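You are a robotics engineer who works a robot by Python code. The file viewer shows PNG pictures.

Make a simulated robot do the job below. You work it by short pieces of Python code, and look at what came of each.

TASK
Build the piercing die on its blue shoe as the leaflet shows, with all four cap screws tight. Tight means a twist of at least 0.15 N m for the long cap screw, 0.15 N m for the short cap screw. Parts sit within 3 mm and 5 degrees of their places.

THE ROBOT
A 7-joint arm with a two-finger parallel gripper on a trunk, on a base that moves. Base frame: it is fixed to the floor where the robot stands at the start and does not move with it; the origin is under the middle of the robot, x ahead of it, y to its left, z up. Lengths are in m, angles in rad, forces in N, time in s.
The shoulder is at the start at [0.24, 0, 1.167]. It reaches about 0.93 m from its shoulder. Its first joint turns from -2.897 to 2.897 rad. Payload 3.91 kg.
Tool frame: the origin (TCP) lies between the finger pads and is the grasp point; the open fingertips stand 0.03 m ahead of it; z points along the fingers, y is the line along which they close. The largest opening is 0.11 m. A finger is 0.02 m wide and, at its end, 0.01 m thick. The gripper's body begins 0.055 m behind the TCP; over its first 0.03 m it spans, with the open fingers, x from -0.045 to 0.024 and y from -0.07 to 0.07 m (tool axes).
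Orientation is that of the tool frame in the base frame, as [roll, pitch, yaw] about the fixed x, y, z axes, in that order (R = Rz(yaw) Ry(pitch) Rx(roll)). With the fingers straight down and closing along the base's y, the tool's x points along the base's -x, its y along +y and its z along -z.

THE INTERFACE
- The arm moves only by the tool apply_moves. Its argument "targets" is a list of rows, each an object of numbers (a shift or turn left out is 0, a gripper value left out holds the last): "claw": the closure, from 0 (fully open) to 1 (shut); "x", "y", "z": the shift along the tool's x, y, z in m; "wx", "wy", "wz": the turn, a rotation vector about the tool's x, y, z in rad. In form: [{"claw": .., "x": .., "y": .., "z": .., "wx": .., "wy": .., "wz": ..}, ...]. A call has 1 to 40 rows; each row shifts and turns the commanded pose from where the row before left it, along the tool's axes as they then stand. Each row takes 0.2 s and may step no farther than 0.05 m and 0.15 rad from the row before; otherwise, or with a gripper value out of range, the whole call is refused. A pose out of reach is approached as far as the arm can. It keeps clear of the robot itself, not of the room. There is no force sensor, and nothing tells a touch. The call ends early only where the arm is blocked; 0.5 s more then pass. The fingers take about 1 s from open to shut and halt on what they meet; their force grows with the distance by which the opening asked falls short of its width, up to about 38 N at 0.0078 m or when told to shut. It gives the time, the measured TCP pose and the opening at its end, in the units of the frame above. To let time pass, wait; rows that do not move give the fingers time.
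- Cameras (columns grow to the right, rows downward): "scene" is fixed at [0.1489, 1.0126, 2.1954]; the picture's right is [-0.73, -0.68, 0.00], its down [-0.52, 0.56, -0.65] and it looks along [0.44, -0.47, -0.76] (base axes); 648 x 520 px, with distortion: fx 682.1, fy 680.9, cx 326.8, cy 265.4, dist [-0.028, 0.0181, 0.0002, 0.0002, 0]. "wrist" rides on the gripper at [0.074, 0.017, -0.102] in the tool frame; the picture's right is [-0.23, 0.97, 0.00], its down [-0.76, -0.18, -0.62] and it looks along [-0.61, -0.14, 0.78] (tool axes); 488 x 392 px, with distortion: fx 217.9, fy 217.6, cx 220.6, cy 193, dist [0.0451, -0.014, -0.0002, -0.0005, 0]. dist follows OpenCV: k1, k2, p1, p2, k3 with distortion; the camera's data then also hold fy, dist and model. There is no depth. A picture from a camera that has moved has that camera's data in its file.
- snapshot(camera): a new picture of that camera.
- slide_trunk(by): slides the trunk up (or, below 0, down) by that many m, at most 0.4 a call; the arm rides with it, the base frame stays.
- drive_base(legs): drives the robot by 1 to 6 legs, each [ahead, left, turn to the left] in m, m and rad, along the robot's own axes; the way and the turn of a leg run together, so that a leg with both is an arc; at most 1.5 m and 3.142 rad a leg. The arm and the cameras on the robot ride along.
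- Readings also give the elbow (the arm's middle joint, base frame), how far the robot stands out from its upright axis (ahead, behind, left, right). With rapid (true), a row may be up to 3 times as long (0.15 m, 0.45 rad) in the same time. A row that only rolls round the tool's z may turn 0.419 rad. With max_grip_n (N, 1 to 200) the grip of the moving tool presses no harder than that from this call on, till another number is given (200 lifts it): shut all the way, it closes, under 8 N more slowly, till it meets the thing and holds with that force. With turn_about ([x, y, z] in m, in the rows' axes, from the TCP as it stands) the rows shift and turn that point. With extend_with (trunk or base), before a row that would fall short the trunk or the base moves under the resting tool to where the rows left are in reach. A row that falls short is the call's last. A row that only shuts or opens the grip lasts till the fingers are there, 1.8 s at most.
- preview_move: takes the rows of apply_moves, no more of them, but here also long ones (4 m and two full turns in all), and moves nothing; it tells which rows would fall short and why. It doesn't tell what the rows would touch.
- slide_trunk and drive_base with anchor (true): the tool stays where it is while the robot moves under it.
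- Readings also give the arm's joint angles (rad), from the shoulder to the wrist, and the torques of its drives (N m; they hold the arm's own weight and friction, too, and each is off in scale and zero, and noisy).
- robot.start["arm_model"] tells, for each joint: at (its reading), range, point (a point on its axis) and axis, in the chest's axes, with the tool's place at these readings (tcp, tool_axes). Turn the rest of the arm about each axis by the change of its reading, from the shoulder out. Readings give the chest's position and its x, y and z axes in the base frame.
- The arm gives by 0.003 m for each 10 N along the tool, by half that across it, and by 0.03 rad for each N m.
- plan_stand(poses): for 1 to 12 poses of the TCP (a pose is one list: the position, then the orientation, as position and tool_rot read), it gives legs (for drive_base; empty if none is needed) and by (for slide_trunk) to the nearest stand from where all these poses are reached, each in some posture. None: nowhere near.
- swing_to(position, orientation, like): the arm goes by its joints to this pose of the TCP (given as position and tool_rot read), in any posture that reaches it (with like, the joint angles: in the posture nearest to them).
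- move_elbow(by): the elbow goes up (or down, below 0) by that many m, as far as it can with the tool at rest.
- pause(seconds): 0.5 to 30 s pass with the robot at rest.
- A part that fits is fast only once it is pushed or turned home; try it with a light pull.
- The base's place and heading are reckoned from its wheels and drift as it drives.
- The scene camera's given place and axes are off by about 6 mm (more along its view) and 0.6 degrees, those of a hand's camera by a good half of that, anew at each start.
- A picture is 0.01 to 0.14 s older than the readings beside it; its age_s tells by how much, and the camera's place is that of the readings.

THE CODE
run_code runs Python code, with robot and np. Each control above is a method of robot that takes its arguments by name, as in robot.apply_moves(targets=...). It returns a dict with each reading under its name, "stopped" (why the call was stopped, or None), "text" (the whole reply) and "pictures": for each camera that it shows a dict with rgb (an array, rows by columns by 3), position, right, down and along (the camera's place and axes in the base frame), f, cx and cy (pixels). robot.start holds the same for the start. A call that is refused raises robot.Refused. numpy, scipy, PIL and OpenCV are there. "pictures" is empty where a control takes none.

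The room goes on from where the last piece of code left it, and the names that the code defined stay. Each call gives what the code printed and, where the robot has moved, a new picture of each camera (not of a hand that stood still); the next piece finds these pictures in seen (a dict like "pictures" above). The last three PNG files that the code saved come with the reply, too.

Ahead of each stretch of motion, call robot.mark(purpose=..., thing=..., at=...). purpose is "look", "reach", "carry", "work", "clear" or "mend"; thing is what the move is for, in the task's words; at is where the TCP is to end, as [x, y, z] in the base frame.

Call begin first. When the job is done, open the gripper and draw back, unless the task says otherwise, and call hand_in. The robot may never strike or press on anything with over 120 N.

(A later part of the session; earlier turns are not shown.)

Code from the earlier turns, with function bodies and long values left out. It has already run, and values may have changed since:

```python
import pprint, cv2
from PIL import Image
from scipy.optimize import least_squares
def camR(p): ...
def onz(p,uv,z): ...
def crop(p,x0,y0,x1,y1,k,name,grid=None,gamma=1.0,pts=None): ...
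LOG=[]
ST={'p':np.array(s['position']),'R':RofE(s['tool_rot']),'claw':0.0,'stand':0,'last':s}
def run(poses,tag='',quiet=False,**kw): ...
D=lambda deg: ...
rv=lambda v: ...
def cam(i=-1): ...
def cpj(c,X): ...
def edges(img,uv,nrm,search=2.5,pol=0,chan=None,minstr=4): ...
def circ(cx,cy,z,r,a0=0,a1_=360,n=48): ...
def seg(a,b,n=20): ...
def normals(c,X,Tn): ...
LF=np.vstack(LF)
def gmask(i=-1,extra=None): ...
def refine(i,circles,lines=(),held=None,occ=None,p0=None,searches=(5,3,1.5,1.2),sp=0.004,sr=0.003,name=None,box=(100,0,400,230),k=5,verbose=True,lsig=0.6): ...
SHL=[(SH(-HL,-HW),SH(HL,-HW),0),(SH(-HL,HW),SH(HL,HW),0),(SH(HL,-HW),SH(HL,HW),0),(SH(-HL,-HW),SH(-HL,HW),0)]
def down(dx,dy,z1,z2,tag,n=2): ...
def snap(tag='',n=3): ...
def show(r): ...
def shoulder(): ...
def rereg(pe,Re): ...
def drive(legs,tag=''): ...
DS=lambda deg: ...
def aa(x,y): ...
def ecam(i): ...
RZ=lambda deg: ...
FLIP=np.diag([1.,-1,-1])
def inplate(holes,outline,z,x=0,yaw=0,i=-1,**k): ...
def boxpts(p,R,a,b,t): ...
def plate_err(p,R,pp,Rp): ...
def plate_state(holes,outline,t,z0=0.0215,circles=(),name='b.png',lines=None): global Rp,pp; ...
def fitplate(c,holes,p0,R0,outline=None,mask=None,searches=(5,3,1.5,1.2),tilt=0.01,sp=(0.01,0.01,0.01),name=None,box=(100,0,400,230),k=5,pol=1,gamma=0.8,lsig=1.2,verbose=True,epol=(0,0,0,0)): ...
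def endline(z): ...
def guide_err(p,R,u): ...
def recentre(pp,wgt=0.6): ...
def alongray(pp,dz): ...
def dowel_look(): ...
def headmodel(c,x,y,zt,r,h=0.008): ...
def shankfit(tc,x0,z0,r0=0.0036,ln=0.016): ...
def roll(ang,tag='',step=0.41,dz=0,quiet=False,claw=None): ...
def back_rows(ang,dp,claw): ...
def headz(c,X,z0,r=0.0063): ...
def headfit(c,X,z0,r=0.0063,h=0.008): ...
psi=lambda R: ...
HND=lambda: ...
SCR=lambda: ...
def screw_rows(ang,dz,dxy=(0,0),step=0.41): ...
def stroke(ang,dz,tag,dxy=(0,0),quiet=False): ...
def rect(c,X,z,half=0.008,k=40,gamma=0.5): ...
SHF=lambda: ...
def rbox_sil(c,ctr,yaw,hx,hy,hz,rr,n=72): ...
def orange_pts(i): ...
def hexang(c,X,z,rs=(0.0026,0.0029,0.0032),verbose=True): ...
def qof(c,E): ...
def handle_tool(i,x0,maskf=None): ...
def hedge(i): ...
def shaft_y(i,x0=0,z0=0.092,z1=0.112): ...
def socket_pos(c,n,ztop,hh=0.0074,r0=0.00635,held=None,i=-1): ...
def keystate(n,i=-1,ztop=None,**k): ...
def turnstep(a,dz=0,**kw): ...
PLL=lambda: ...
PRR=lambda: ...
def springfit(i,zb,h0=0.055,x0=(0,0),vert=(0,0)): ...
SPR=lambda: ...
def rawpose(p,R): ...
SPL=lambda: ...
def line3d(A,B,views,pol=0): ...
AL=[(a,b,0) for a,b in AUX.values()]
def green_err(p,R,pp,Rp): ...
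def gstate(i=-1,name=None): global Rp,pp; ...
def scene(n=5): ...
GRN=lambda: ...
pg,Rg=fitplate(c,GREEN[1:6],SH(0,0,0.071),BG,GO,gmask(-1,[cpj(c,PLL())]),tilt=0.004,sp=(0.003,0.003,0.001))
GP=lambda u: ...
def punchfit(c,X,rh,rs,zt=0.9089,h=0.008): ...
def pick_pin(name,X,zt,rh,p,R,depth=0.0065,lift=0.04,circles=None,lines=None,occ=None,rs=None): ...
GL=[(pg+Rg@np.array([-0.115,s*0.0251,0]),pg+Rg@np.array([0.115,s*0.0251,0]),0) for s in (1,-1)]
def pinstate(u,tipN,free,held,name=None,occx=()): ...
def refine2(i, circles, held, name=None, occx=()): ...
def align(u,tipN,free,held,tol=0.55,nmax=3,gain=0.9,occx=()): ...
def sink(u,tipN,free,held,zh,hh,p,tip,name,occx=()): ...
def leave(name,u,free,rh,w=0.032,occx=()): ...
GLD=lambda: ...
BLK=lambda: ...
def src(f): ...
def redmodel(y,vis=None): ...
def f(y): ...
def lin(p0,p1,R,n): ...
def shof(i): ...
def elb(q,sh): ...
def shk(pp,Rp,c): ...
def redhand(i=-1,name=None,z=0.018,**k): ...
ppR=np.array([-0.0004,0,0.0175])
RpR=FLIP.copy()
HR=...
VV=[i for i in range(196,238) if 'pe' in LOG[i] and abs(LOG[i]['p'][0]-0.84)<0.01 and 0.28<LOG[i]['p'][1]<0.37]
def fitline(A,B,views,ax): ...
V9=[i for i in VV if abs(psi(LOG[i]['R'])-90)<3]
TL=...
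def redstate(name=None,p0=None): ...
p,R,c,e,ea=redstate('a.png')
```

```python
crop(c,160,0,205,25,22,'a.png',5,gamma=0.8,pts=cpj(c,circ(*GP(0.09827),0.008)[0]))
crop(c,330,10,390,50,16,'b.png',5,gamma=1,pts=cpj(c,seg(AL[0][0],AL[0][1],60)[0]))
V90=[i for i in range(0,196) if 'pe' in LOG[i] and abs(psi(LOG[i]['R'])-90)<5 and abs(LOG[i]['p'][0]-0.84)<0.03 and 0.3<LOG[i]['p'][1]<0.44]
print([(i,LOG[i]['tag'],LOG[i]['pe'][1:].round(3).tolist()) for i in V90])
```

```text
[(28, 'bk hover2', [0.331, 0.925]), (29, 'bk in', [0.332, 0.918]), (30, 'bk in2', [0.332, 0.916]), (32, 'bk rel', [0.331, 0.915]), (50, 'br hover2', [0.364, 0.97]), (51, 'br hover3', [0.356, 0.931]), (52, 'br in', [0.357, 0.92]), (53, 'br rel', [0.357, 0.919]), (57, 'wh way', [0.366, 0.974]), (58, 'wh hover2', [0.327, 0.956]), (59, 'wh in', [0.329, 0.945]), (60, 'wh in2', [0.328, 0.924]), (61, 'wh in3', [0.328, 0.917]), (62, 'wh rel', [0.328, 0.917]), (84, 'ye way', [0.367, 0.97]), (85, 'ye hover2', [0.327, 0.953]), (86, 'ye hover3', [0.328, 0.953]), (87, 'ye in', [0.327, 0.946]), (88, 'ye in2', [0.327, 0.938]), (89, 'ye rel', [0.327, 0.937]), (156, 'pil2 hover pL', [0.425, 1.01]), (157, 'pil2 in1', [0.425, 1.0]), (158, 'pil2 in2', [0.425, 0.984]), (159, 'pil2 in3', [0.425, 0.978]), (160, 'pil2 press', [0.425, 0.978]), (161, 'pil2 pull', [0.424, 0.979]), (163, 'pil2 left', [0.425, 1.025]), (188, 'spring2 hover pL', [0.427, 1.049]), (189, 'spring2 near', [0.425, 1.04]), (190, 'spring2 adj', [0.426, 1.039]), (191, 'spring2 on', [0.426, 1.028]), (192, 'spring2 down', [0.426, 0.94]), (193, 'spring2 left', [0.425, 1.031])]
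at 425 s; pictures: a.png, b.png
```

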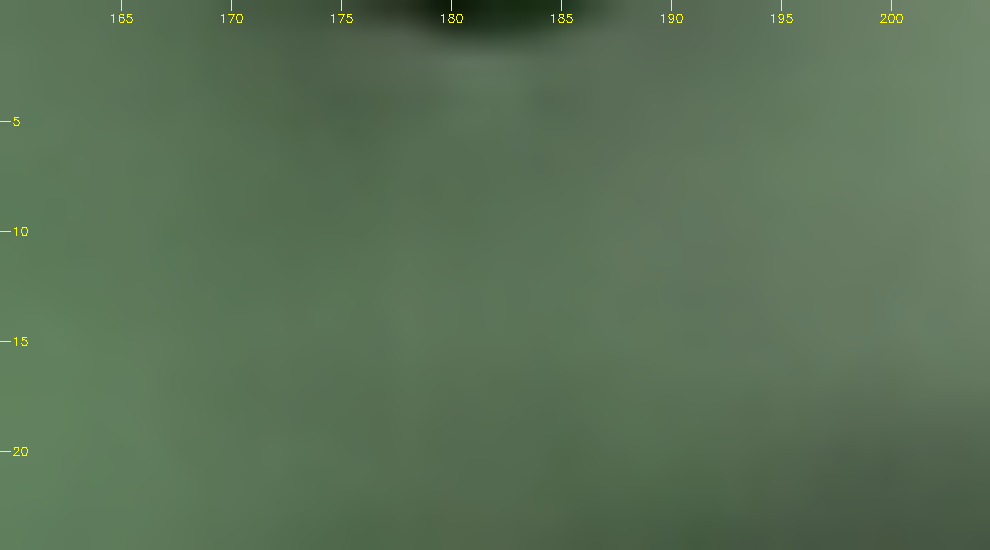

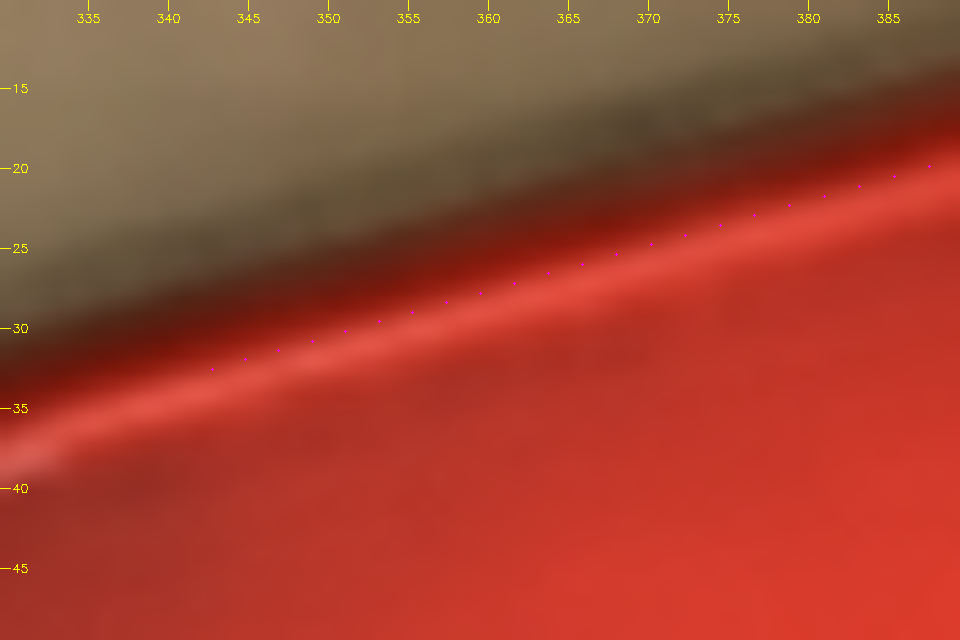

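```python
uv=cpj(c,circ(*GP(0.09827),0.008)[0]);print('pred pillar hole lowest',uv[uv[:,1].argmax()])
print('pillar edge on green',onz(c,(182,1.4),pg[2]),GP(0.09827)-[0,0.008,0])
print('hole left edge',onz(c,(197,75),pg[2]),GP(0.05615))
for i in [57,58,59,60,61,62,84,85,86,87,88,89,156,163,188,193,233,234,235,236,237,246]:
    ci=ecam(i);X,T=seg(AL[0][0],AL[0][1],40);uv,nr=normals(ci,X,T);E,st,ok=edges(ci['rgb'],uv,nr,4,1,(1,1,1),3);E2,st2,ok2=edges(ci['rgb'],uv,nr,4,-1,(1,1,1),3)
    if ok.sum()>5: print(i,ci['position'].round(3),ok.sum(),'y off mm +pol',np.median((onz(ci,E[ok],0.8792)-X[ok])[:,1]).round(4)*1e3,'-pol',np.median((onz(ci,E2[ok2],0.8792)-X[ok2])[:,1]).round(4)*1e3 if ok2.sum()>3 else None)
crop(c,170,55,220,100,20,'a.png',5,gamma=0.45)
```

```text
pred pillar hole lowest [178.6557  -6.2977]
pillar edge on green [0.8375 0.4142 0.9544] [0.8389 0.417  0.9544]
hole left edge [0.8354 0.3804 0.9544] [0.8394 0.3829 0.9544]
57 [0.858 0.442 1.078] 40 y off mm +pol 0.3 -pol 2.5
58 [0.859 0.403 1.06 ] 28 y off mm +pol 0.4 -pol None
59 [0.858 0.404 1.05 ] 24 y off mm +pol 0.7 -pol None
60 [0.858 0.404 1.029] 17 y off mm +pol 0.5 -pol -1.0
61 [0.859 0.404 1.021] 15 y off mm +pol 0.2 -pol None
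62 [0.859 0.404 1.022] 15 y off mm +pol 0.3 -pol None
84 [0.858 0.443 1.074] 38 y off mm +pol 0.6 -pol 2.9
85 [0.86  0.403 1.058] 18 y off mm +pol 1.5 -pol -0.9
86 [0.858 0.404 1.057] 21 y off mm +pol 1.4 -pol -1.0
87 [0.858 0.404 1.05 ] 24 y off mm +pol 0.9 -pol -1.9
88 [0.859 0.403 1.042] 21 y off mm +pol 0.8 -pol -1.3
89 [0.859 0.403 1.042] 20 y off mm +pol 1.5 -pol -0.8
156 [0.858 0.501 1.114] 39 y off mm +pol 0.5 -pol 3.1
163 [0.856 0.502 1.129] 39 y off mm +pol 0.6 -pol 3.2
188 [0.86  0.503 1.153] 40 y off mm +pol 0.8 -pol 3.5
193 [0.858 0.501 1.135] 40 y off mm +pol 1.1 -pol 3.7
246 [0.857 0.405 1.107] 33 y off mm +pol -2.0 -pol -0.0
at 425 s; pictures: a.png
```

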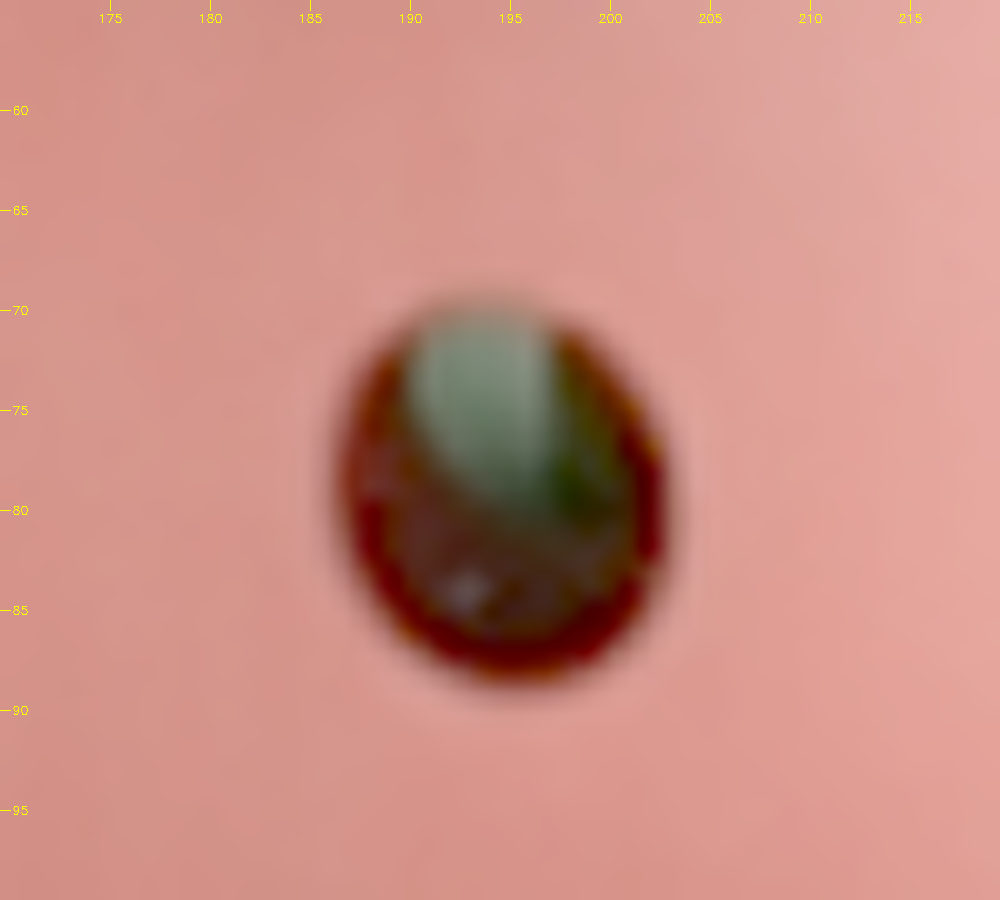

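```python
AL0=list(AL)
AL=[(AL0[0][0]+[0,0.0005,0],AL0[0][1]+[0,0.0005,0],1),(AL0[0][0]+[0,0.0029,0],AL0[0][1]+[0,0.0029,0],-1)]+AL0[1:]
def refine3(i,circles,held,name=None,occx=(),p0=None,box=(0,0,488,260),k=3,extra=(),**kw):
    c0=cam(i);lines=[]
    gm=cv2.convexHull(cpj(c0,np.vstack([GRN()])).clip(-2000,2000).astype(np.float32))
    for (A,B,pl) in SHL+AL+(TL if abs(psi(LOG[i]['R'])-90)<30 else []):
        X=seg(A,B,60)[0];uv=cpj(c0,X);ins=np.array([cv2.pointPolygonTest(gm,(float(a),float(b)),True)>-5 for a,b in uv])
        idx=np.where(~ins)[0]
        if len(idx)<8: continue
        for run_ in np.split(idx,np.where(np.diff(idx)>1)[0]+1):
            if len(run_)>=8: lines.append((X[run_[0]],X[run_[-1]],pl))
    return refine(i,circles,lines+GL+list(extra),held=held,occ=[PLL,PRR]+list(occx),name=name,box=box,k=k,lsig=0.6,searches=(4,2,1.2),p0=LOG[i]['p']+OFF if p0 is None else p0,**kw)
OFF=np.array([-0.0005,0.0025,-0.0007])
def redstate(name=None,p0=None):
    p,R,c=refine3(-1,[],HR,name,p0=p0)
    P=p+R@ppR;ax=R@RpR[:,0]
    eL=GP(0.05615)-(P+ax*0.05615);eR=GP(-0.05615)-(P-ax*0.05615)
    print('green hole - red hole: L',(eL[:2]*1e3).round(2),'R',(eR[:2]*1e3).round(2),'bottom above green L,R',((-eL[2]-0.018)*1e3).round(1),((-eR[2]-0.018)*1e3).round(1))
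    return p,R,c,(eL+eR)/2,(eR[0]-eL[0])/0.1123
p,R,c,e,ea=redstate('a.png');print(e,ea,p-LOG[-1]['p'])
crop(c,175,58,215,98,22,'b.png',5,gamma=0.6,pts=cpj(c,circ(*GP(0.05615),0.0039)[0]))
uv=cpj(c,circ(*GP(0.09827),0.008)[0]);print('pred pillar hole lowest',uv[uv[:,1].argmax()])
```

```text
refine: est-cmd [-0.48  1.63  7.29] rot-cmd [-2.6  1.7  0.8] sd [0.26 0.36 0.23 2.03 1.26 1.55] inl 267 / 297 dr []
green hole - red hole: L [ 1.47 -3.34] R [ 1.09 -3.35] bottom above green L,R 12.7 13.1
[ 0.0013 -0.0033 -0.0309] -0.00332164716169208 [-0.0008  0.0023 -0.0009]
pred pillar hole lowest [180.5913   0.0518]
at 425 s; pictures: a.png, b.png
```

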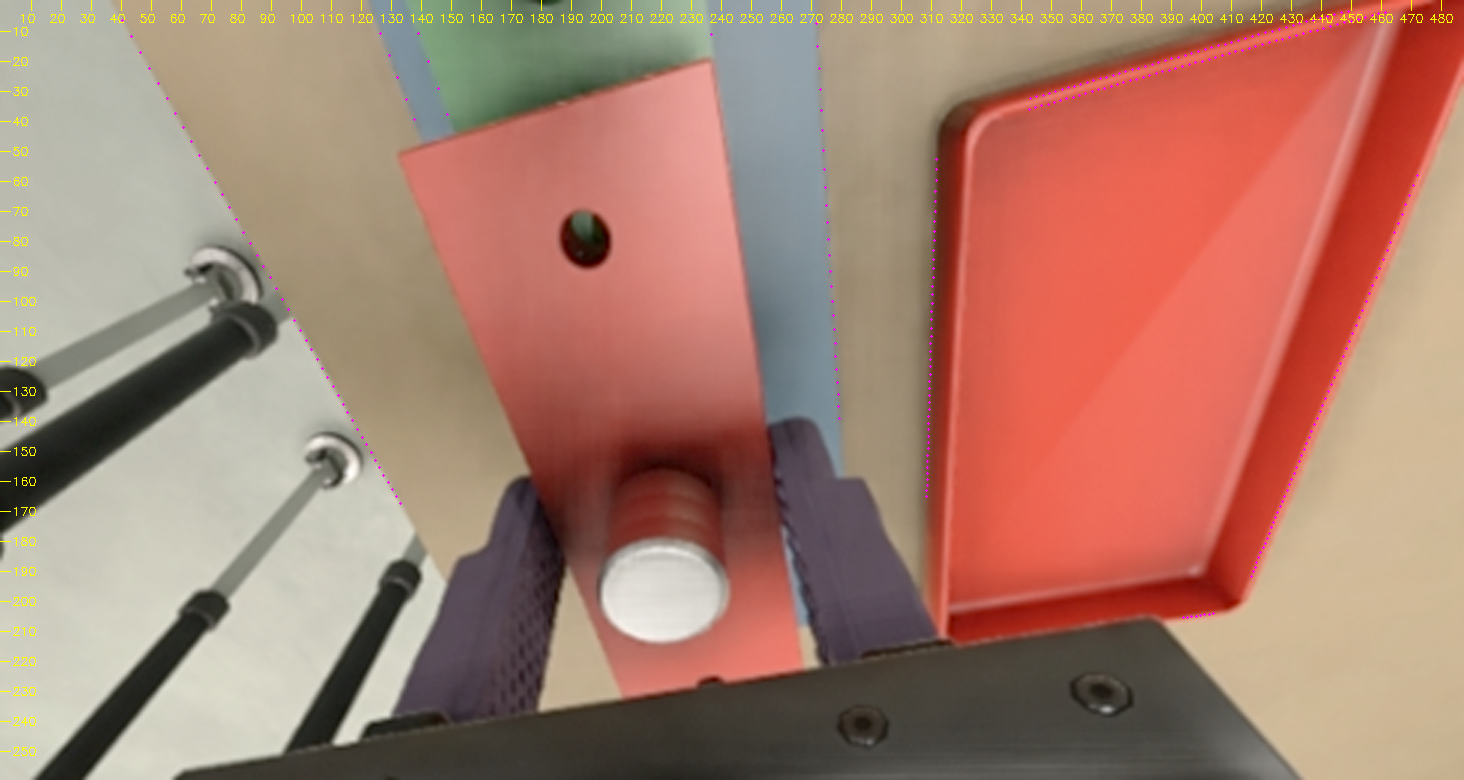

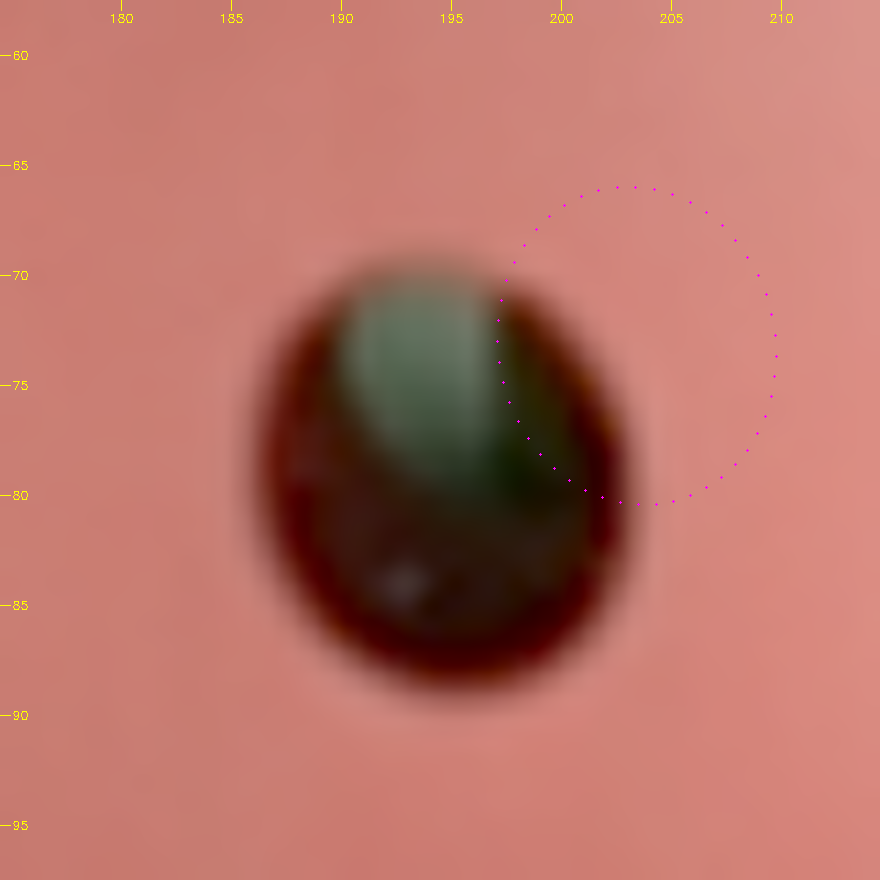

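```python
r=run([(ST['p']+[0.0013,-0.0037,-0.0005],rv([0,0,-0.003])@ST['R'],None)],'red adj')
p,R,c,e,ea=redstate();print(e,ea,p-LOG[-1]['p'])
def chk():
    crop(c,175,58,215,98,22,'b.png',5,gamma=0.6,pts=cpj(c,circ(*GP(0.05615),0.0039)[0]))
    uv=cpj(c,circ(*GP(0.09827),0.008)[0]);print('pred pillar hole lowest',uv[uv[:,1].argmax()])
chk()
```

```text
t 425.1 pos [0.8404 0.3251 1.0038] err [-0.3 -0.1  8.8] rot [-3.   1.6  0.6] w 0.0499 stop None view 247
   q [-1.7, 1.806, 1.569, 2.236, -1.761, -1.428, 1.033] tq [-0.48, 9.17, -7.28, -3.32, 0.18, -0.2, 0.2] elbow z 1.256
refine: est-cmd [-0.58  2.29  8.07] rot-cmd [-2.4  1.   3.2] sd [0.26 0.36 0.23 2.04 1.25 1.58] inl 239 / 280 dr []
green hole - red hole: L [ 0.23 -0.3 ] R [-0.08 -0.31] bottom above green L,R 13.0 13.3
[ 0.0001 -0.0003 -0.0312] -0.0027149739246054333 [-0.0003  0.0024 -0.0007]
pred pillar hole lowest [176.2747  -7.1364]
at 425 s; pictures: scene, wrist, b.png
```

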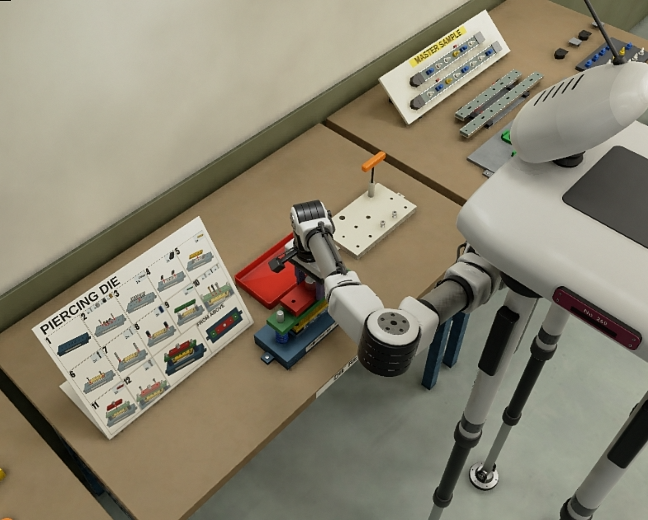

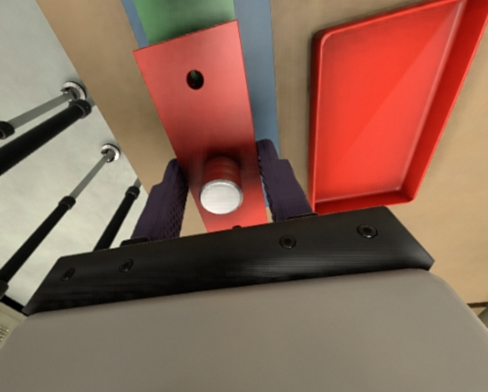

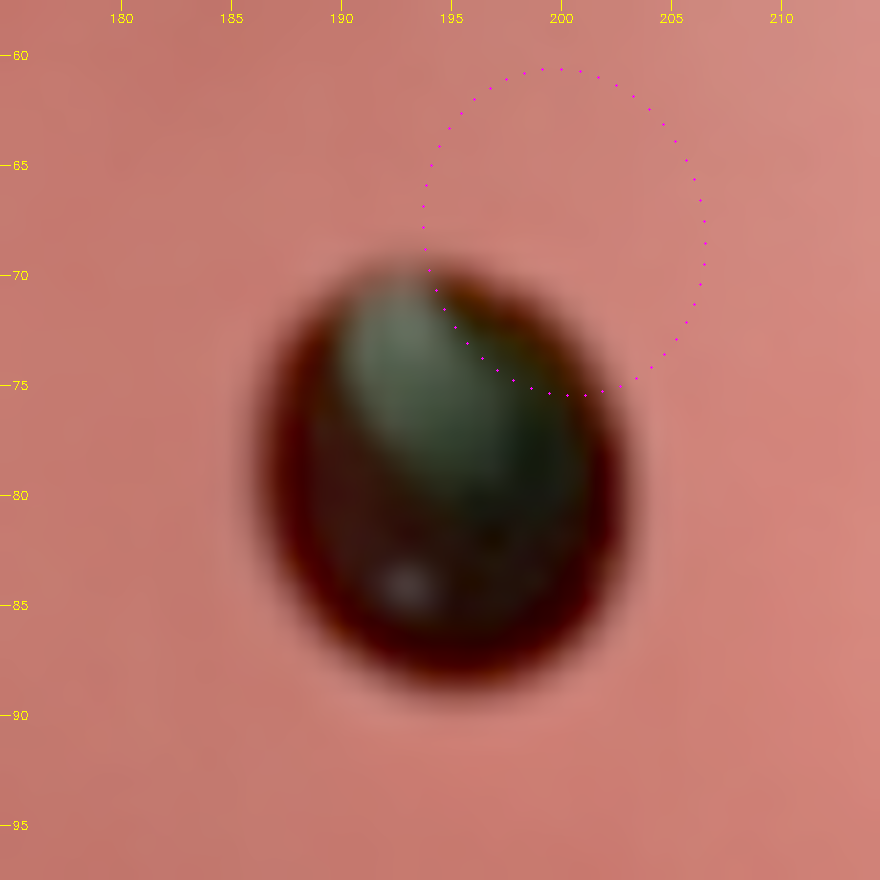

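```python
i0=len(LOG)-1;e0=(p-ST['p'])[2]
r=down(0,-0.2,3,10,'red in1',n=2)
p,R,c,e,ea=redstate('a.png');print(e,ea,p-LOG[-1]['p'],'rise',((p-ST['p'])[2]-e0)*1e3);chk()
pp,Rp=redhand(z=0.0175)
```

```text
t 425.9 pos [0.8409 0.324  1.0007] err [ 0.2 -1.  15.7] rot [ 0.9  7.6 -7.4] w 0.0499 stop None view 248
   q [-1.691, 1.799, 1.58, 2.227, -1.752, -1.431, 1.042] tq [0.39, 7.18, -3.7, -1.31, 0.16, 0.04, 0.31] elbow z 1.2514
refine: est-cmd [ 0.24  2.54 15.38] rot-cmd [0.3 1.1 1.2] sd [0.25 0.36 0.23 2.02 1.27 1.62] inl 243 / 285 dr []
green hole - red hole: L [-0.7  -0.41] R [-0.79 -0.41] bottom above green L,R 10.5 10.5
[-0.0007 -0.0004 -0.0285] -0.0007554444865865526 [ 0.      0.0036 -0.0003] rise 7.3117311453583245
pred pillar hole lowest [173.7446  -6.4048]
plate p [-0.0007 -0.0001  0.0179] drot(mrad) [ 3.2 17.7  3.4] sd [0.25 0.23 1.46 5.97 6.3  1.17] inl 88 / 92 dia [8.82 8.  ] outline [-0.09 -0.14]
at 426 s; pictures: scene, wrist, a.png, b.png
```

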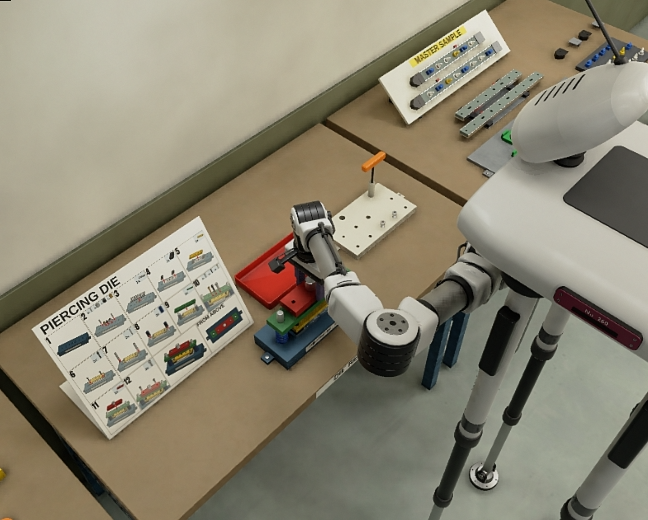

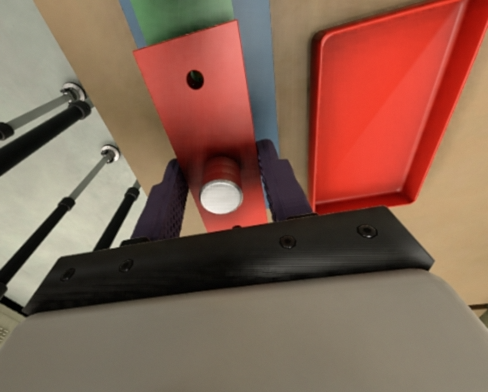

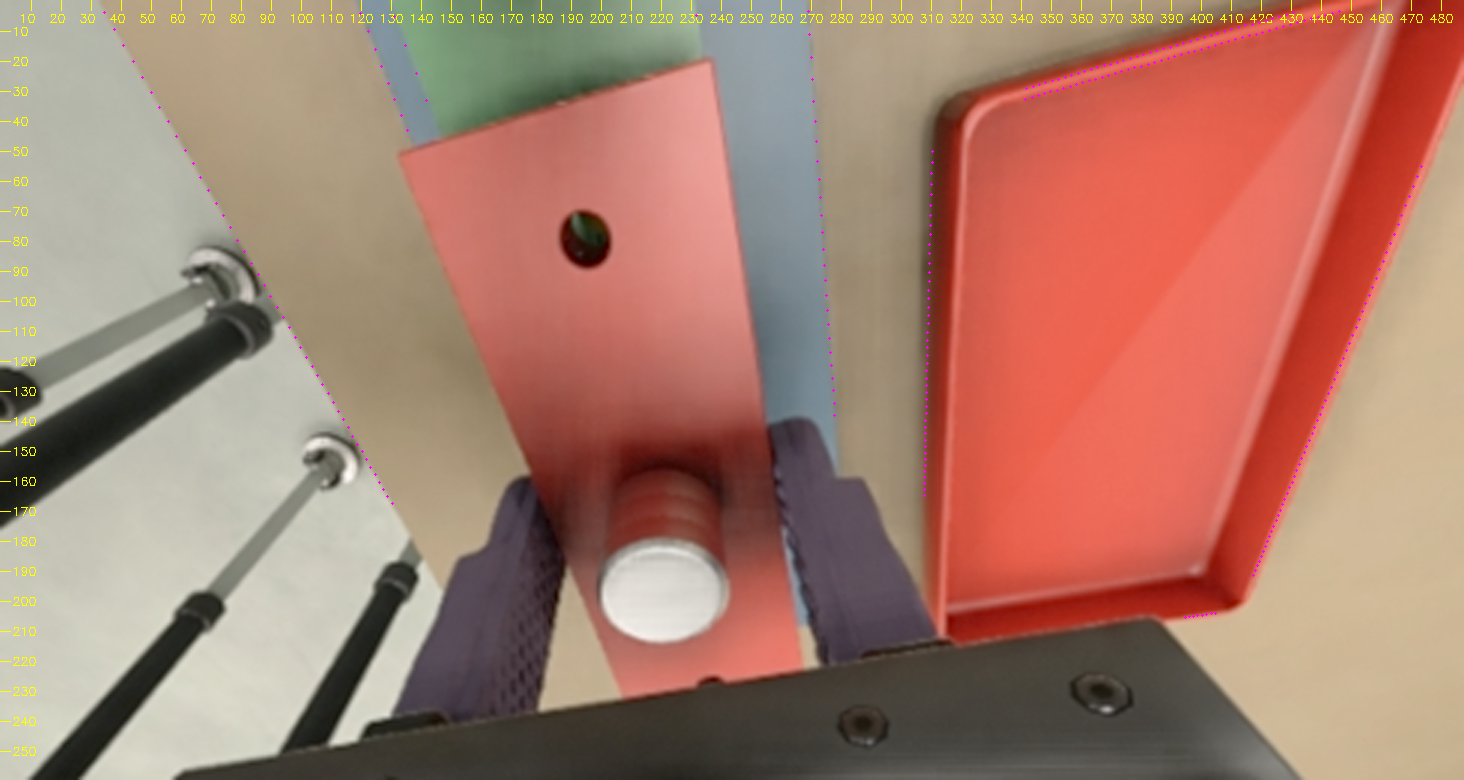

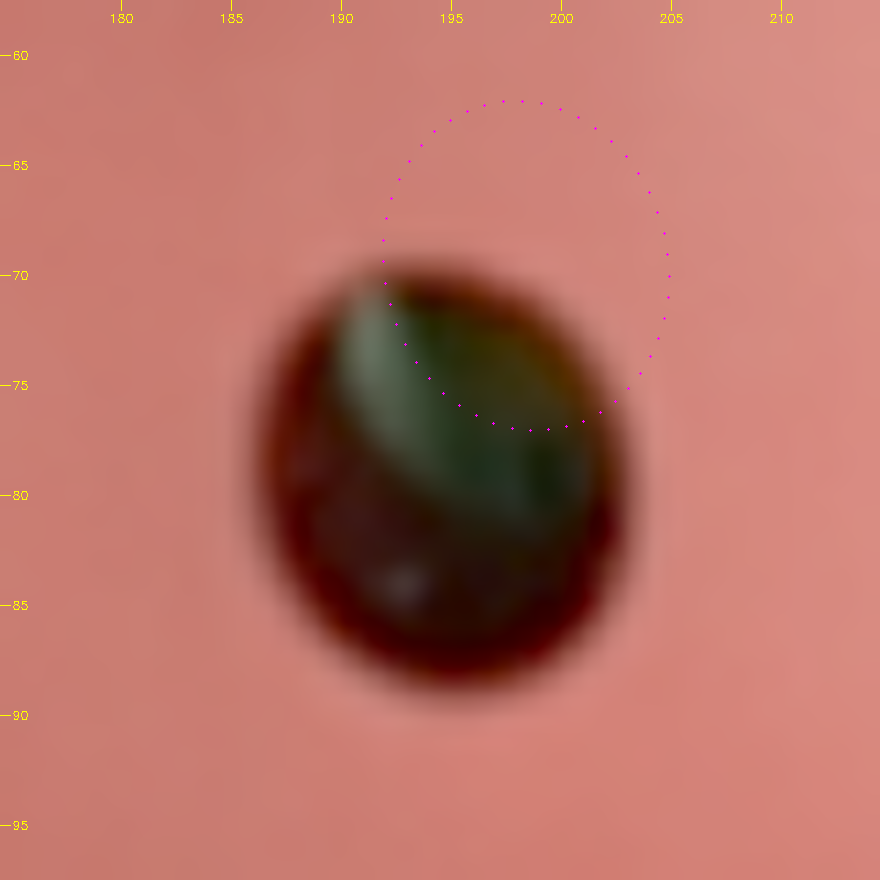

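```python
for i in (0,1,2): print(i,LOG[i]['p'],psi(LOG[i]['R']))
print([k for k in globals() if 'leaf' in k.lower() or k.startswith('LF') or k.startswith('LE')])
import os;print(os.listdir('.'))
# leaflet plane
A=np.array([0.94,0.847,0.85]);print(LF[[0,-1]])
best=[]
for i,L_ in enumerate(LOG):
    ci=cam(i);X=np.array([[0.975,0.58,0.905]]);d=(X-ci['position'])@camR(ci)
    if d[0,2]>0.05 and np.hypot(*d[0,:2])<1.3*d[0,2]:
        uv=cpj(ci,X)[0]
        if 5<uv[0]<483 and 5<uv[1]<387 and gmask(i)(uv[None])[0]: best.append((round(np.linalg.norm(d),3),i,uv.round().tolist()))
print(sorted(best)[:20])
```

```text
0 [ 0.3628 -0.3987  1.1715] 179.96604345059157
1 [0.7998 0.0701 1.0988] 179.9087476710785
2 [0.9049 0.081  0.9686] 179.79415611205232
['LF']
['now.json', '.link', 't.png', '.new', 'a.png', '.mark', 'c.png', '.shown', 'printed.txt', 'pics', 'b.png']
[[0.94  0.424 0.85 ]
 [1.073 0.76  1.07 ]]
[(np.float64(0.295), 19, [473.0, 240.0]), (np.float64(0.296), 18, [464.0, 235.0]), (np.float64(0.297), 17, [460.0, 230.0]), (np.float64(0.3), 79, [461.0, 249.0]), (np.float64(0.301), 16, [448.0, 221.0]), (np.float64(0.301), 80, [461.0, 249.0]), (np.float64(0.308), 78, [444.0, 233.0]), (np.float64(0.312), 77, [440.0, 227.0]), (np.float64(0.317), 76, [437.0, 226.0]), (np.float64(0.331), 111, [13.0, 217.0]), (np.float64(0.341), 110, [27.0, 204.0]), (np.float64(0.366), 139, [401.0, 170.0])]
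at 426 s; pictures: none, as the robot has not moved
```

```python
s=scene(16)
src_=np.float32([[32.2,329.5],[199,216],[253.8,323.5],[109.6,440]]) ;Wd,Ht=2400,1700
Hm=cv2.getPerspectiveTransform(np.float32([[0,0],[Wd,0],[Wd,Ht],[0,Ht]]),src_)
im=cv2.warpPerspective(s['rgb'],Hm,(Wd,Ht),flags=cv2.INTER_LANCZOS4|cv2.WARP_INVERSE_MAP)
Image.fromarray(im[1150:1700,0:1700]).save('a.png');Image.fromarray(im[650:1700,1400:2400]).save('b.png')
crop(s,255,255,345,345,11,'c.png',10,gamma=0.7)
```

```text
at 426 s; pictures: a.png, b.png, c.png
```

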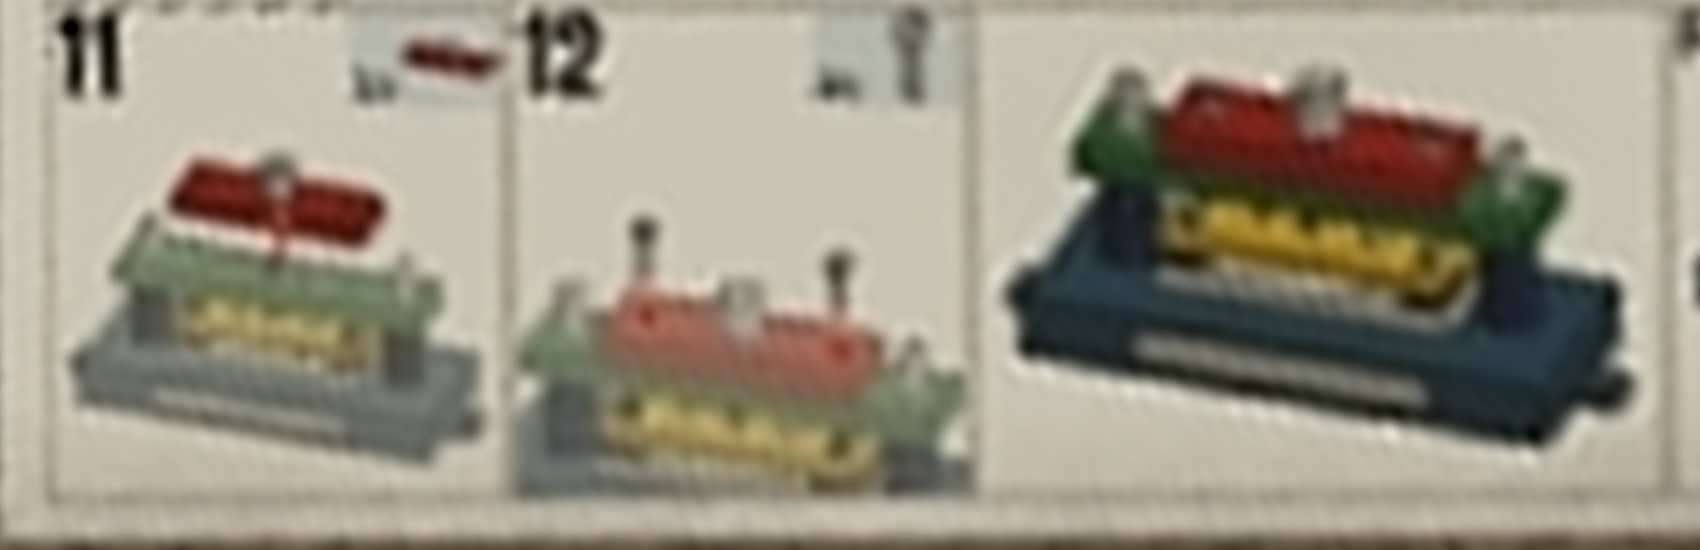

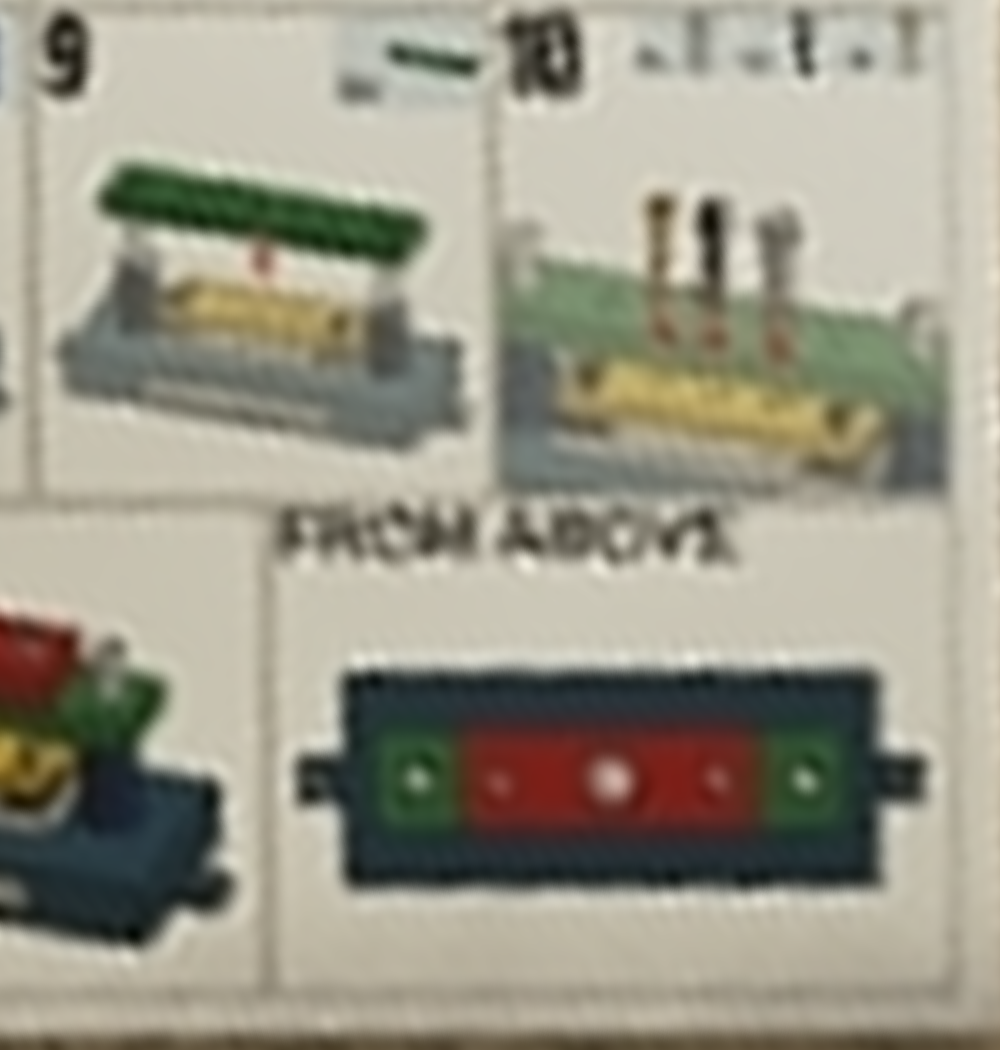

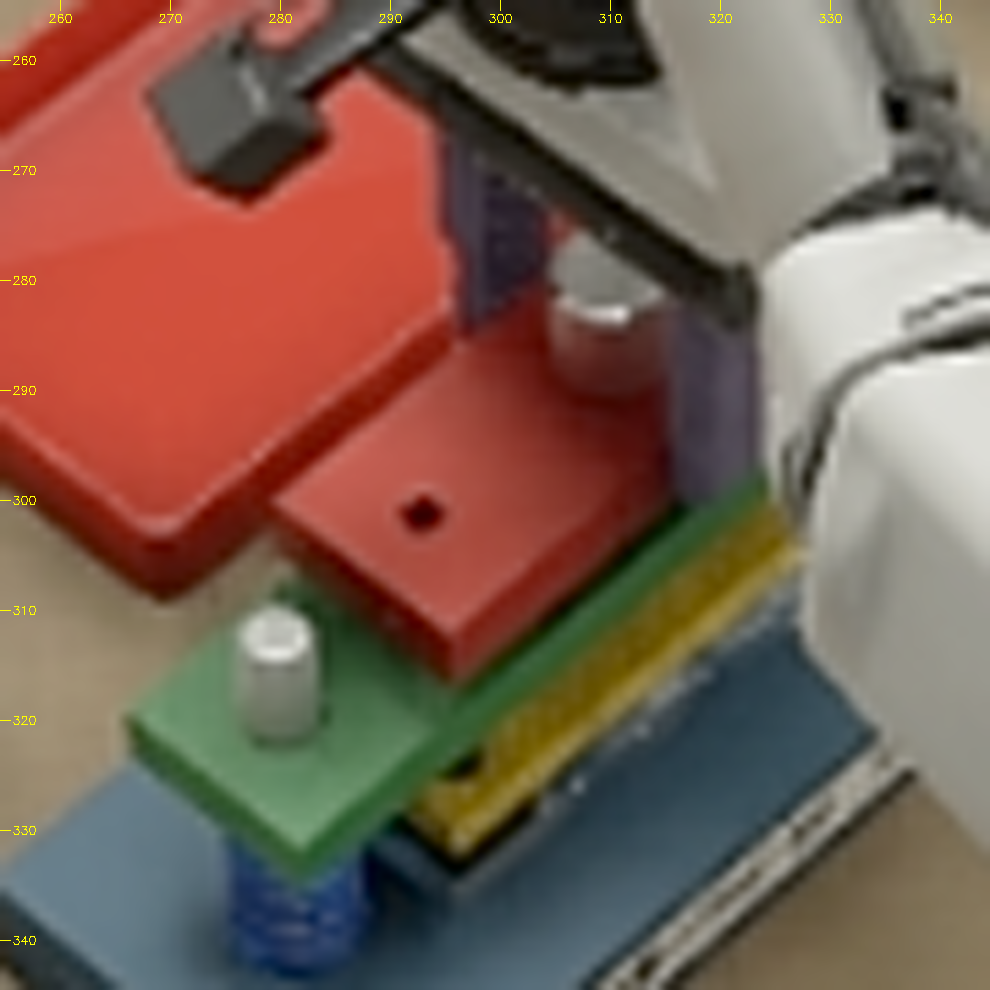

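```python
robot.mark(purpose="work",thing="red plate",at=[0.840,0.327,0.99])
p0=ST['p'].copy()+[-0.0005,-0.0003,0.002];R0=ST['R'].copy()
ps=[(p0+[0.0015*np.cos(a),0.0015*np.sin(a),0],R0,None) for a in np.radians([180,240,300,0,60,120])]+[(p0,R0,None)]
r=run(ps,'red feel')
p,R,c,e,ea=redstate();print(e,ea,p-LOG[-1]['p'],'rise',((p-ST['p'])[2]-e0)*1e3)
```

```text
t 427.4 pos [0.8408 0.3241 1.0008] err [ 0.6 -0.6 13.8] rot [ -6.    5.5 -10.4] w 0.0499 stop None view 249
   q [-1.695, 1.808, 1.576, 2.227, -1.765, -1.426, 1.049] tq [0.0, 8.2, -4.58, -2.71, 0.33, -0.19, 0.19] elbow z 1.2526
refine: est-cmd [ 0.71  2.92 13.32] rot-cmd [-6.8  3.8 -7. ] sd [0.25 0.34 0.23 1.97 1.22 1.56] inl 241 / 276 dr []
green hole - red hole: L [-1.08 -0.37] R [-0.24 -0.36] bottom above green L,R 10.0 10.8
[-0.0007 -0.0004 -0.0284] 0.0074770932586801595 [ 0.0001  0.0035 -0.0005] rise 5.251065859595672
at 427 s; pictures: scene, wrist
```

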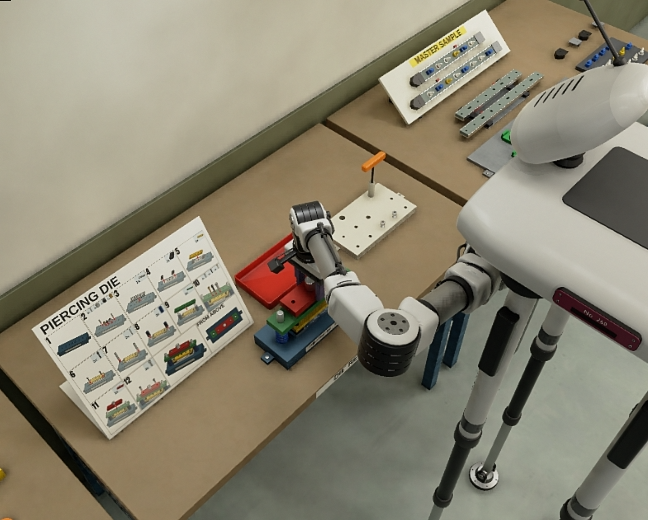

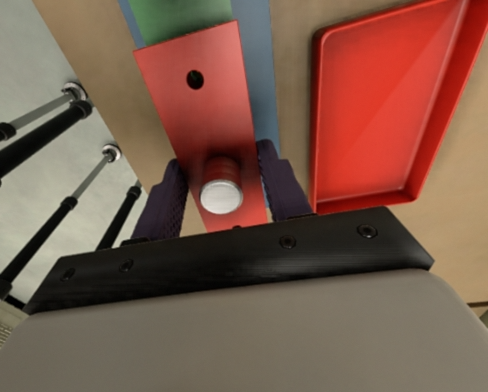

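```python
robot.mark(purpose="mend",thing="red plate",at=[0.840,0.327,1.006])
p1=np.array([0.8405,0.3248,1.002]);R0=D(90.75)
ps=[(ST['p']+[0,0,0.008],R0,None),(p1,R0@rv([0,0,-0.12]),None)]
n=8;ps+=[(p1,R0@rv([0,0,-0.12-(np.pi-0.24)*k/n]),None) for k in range(1,n+1)]+[(p1+[0,0,-0.003],R0@rv([0,0,-np.pi]),None)]
r=run(ps,'red turned')
RpR=FLIP.copy()
def redstate(name=None,p0=None):
    p,R,c=refine3(-1,[],HR,name,p0=p0)
    P=p+R@ppR;ax=R@RpR[:,0];ax=ax*np.sign(ax[1])
    eL=GP(0.05615)-(P+ax*0.05615);eR=GP(-0.05615)-(P-ax*0.05615)
    print('green hole - red hole: L',(eL[:2]*1e3).round(2),'R',(eR[:2]*1e3).round(2),'bottom above green L,R',((-eL[2]-0.018)*1e3).round(1),((-eR[2]-0.018)*1e3).round(1))
    return p,R,c,(eL+eR)/2,(eR[0]-eL[0])/0.1123
pp,Rp=redhand(z=0.0175)
p,R,c,e,ea=redstate('a.png');print(e,ea,p-LOG[-1]['p'])
def chk():
    crop(c,175,58,215,98,22,'b.png',5,gamma=0.6,pts=cpj(c,circ(*GP(-0.05615),0.0039)[0]))
    uv=cpj(c,circ(*GP(-0.09827),0.008)[0]);print('pred pillar hole lowest',uv[uv[:,1].argmax()])
chk()
```

```text
t 430.2 pos [0.8418 0.3247 1.0076] err [ 1.3 -0.1  8.6] rot [-2.   4.6 -9.2] w 0.0499 stop None view 250
   q [-1.698, 1.859, 1.585, 2.229, -1.798, -1.388, -2.082] tq [0.46, 9.04, -7.3, -3.49, 0.08, -0.16, 0.24] elbow z 1.2725
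plate p [-0.0007 -0.0001  0.018 ] drot(mrad) [-5.8 10.2  0.1] sd [0.25 0.23 1.47 8.76 5.85 1.16] inl 90 / 92 dia [8.78 8.  ] outline [-0.17 -0.09]
refine: est-cmd [-0.05  2.09  8.04] rot-cmd [-2.5  6.6 -9.4] sd [0.31 0.6  0.65 2.53 2.04 1.94] inl 198 / 268 dr []
green hole - red hole: L [-0.68 -0.51] R [ 0.38 -0.51] bottom above green L,R 17.0 17.3
[-0.0001 -0.0005 -0.0352] 0.009443636515762523 [-0.0013  0.0022 -0.0006]
pred pillar hole lowest [174.8777  -7.3086]
at 430 s; pictures: scene, wrist, a.png, b.png
```

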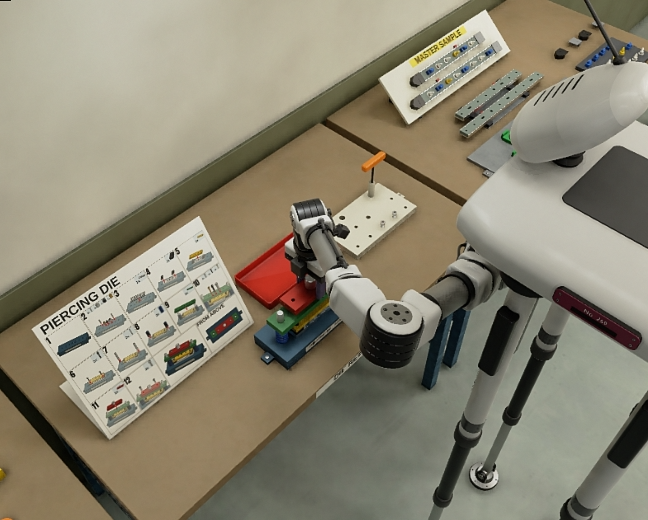

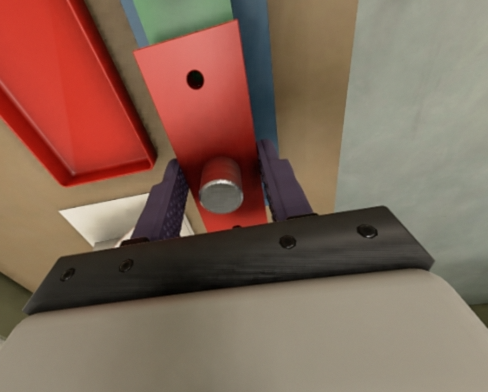

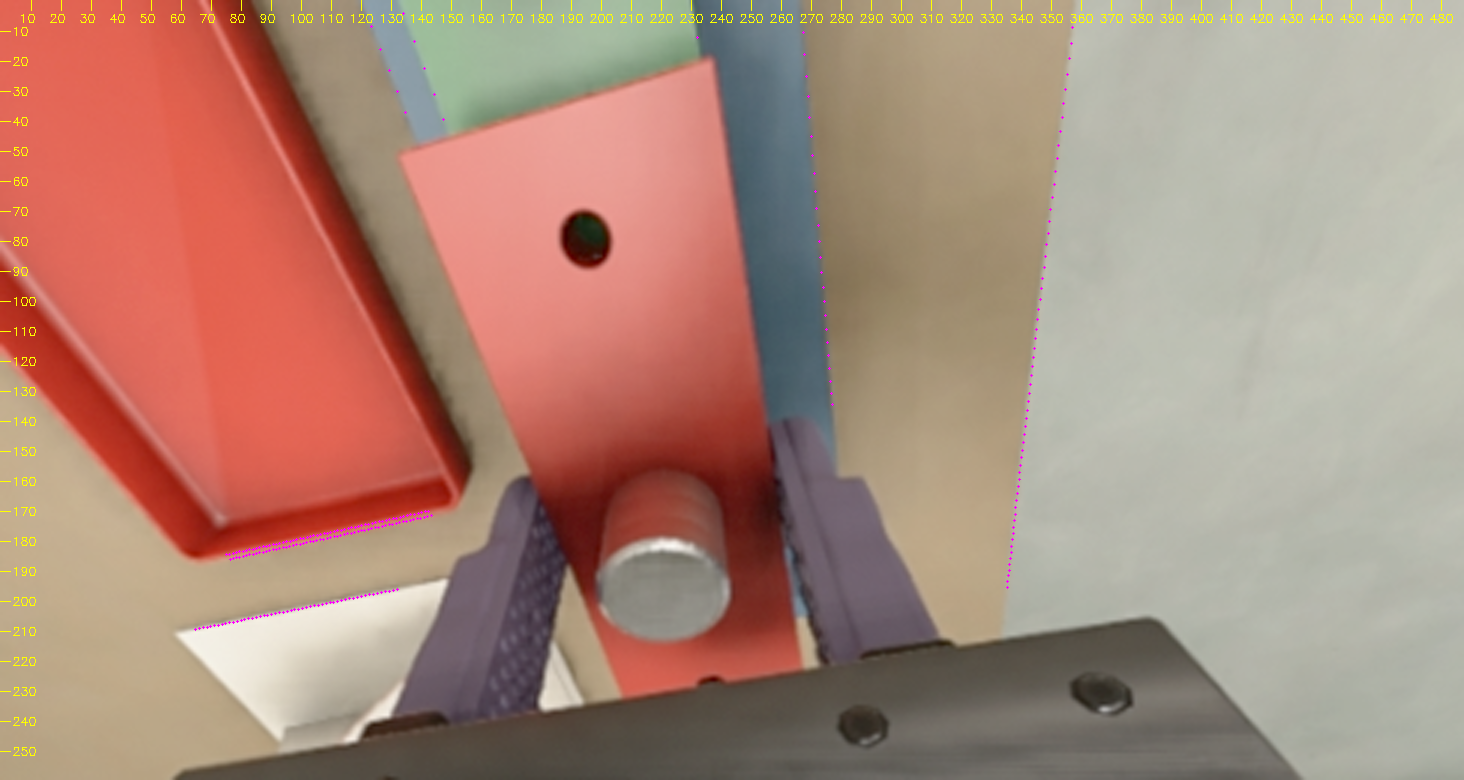

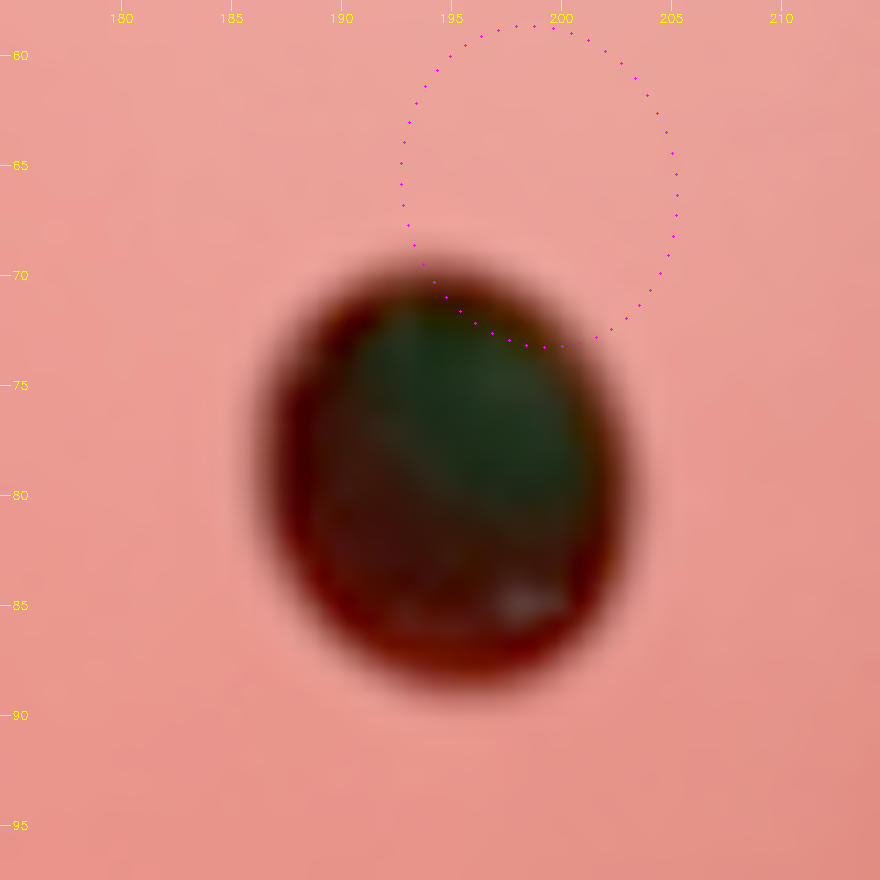

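```python
AL9=list(AL);AL=list(AL0)
_r3=refine3
def refine3(i,*a,**k):
    global AL
    AL=AL9 if abs(psi(LOG[i]['R'])-90)<30 else AL0
    try: return _r3(i,*a,**k)
    finally: AL=AL0
OFF=np.array([-0.001,0.0023,-0.0006])
p,R,c,e,ea=redstate()
robot.mark(purpose="carry",thing="red plate",at=[0.840,0.327,0.99])
r=run([(ST['p']+[e[0],e[1],-0.005],rv([0,0,ea*0.8])@ST['R'],None)],'red near2')
p,R,c,e,ea=redstate();print(e,ea,p-LOG[-1]['p']);chk()
```

```text
refine: est-cmd [-0.18  1.18  8.55] rot-cmd [-1.6  5.1 -9.5] sd [0.32 0.61 0.66 2.53 2.04 1.94] inl 195 / 208 dr []
green hole - red hole: L [-0.59  0.38] R [0.49 0.39] bottom above green L,R 17.6 17.8
t 430.8 pos [0.8411 0.3261 1.0016] err [0.6 0.9 7.6] rot [ -5.1   7.5 -11.9] w 0.0499 stop None view 251
   q [-1.695, 1.852, 1.599, 2.227, -1.787, -1.382, -2.089] tq [-0.35, 9.12, -7.36, -3.4, 0.12, -0.1, 0.19] elbow z 1.268
refine: est-cmd [0.37 1.89 9.19] rot-cmd [ -4.2   9.7 -10.5] sd [0.32 0.6  0.63 2.51 2.05 1.95] inl 197 / 210 dr []
green hole - red hole: L [-0.63 -0.66] R [-0.31 -0.65] bottom above green L,R 13.1 13.5
[-0.0005 -0.0007 -0.0313] 0.0028518316267448743 [-0.0002  0.001   0.0016]
pred pillar hole lowest [175.1646  -8.7071]
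at 431 s; pictures: scene, wrist, b.png
```

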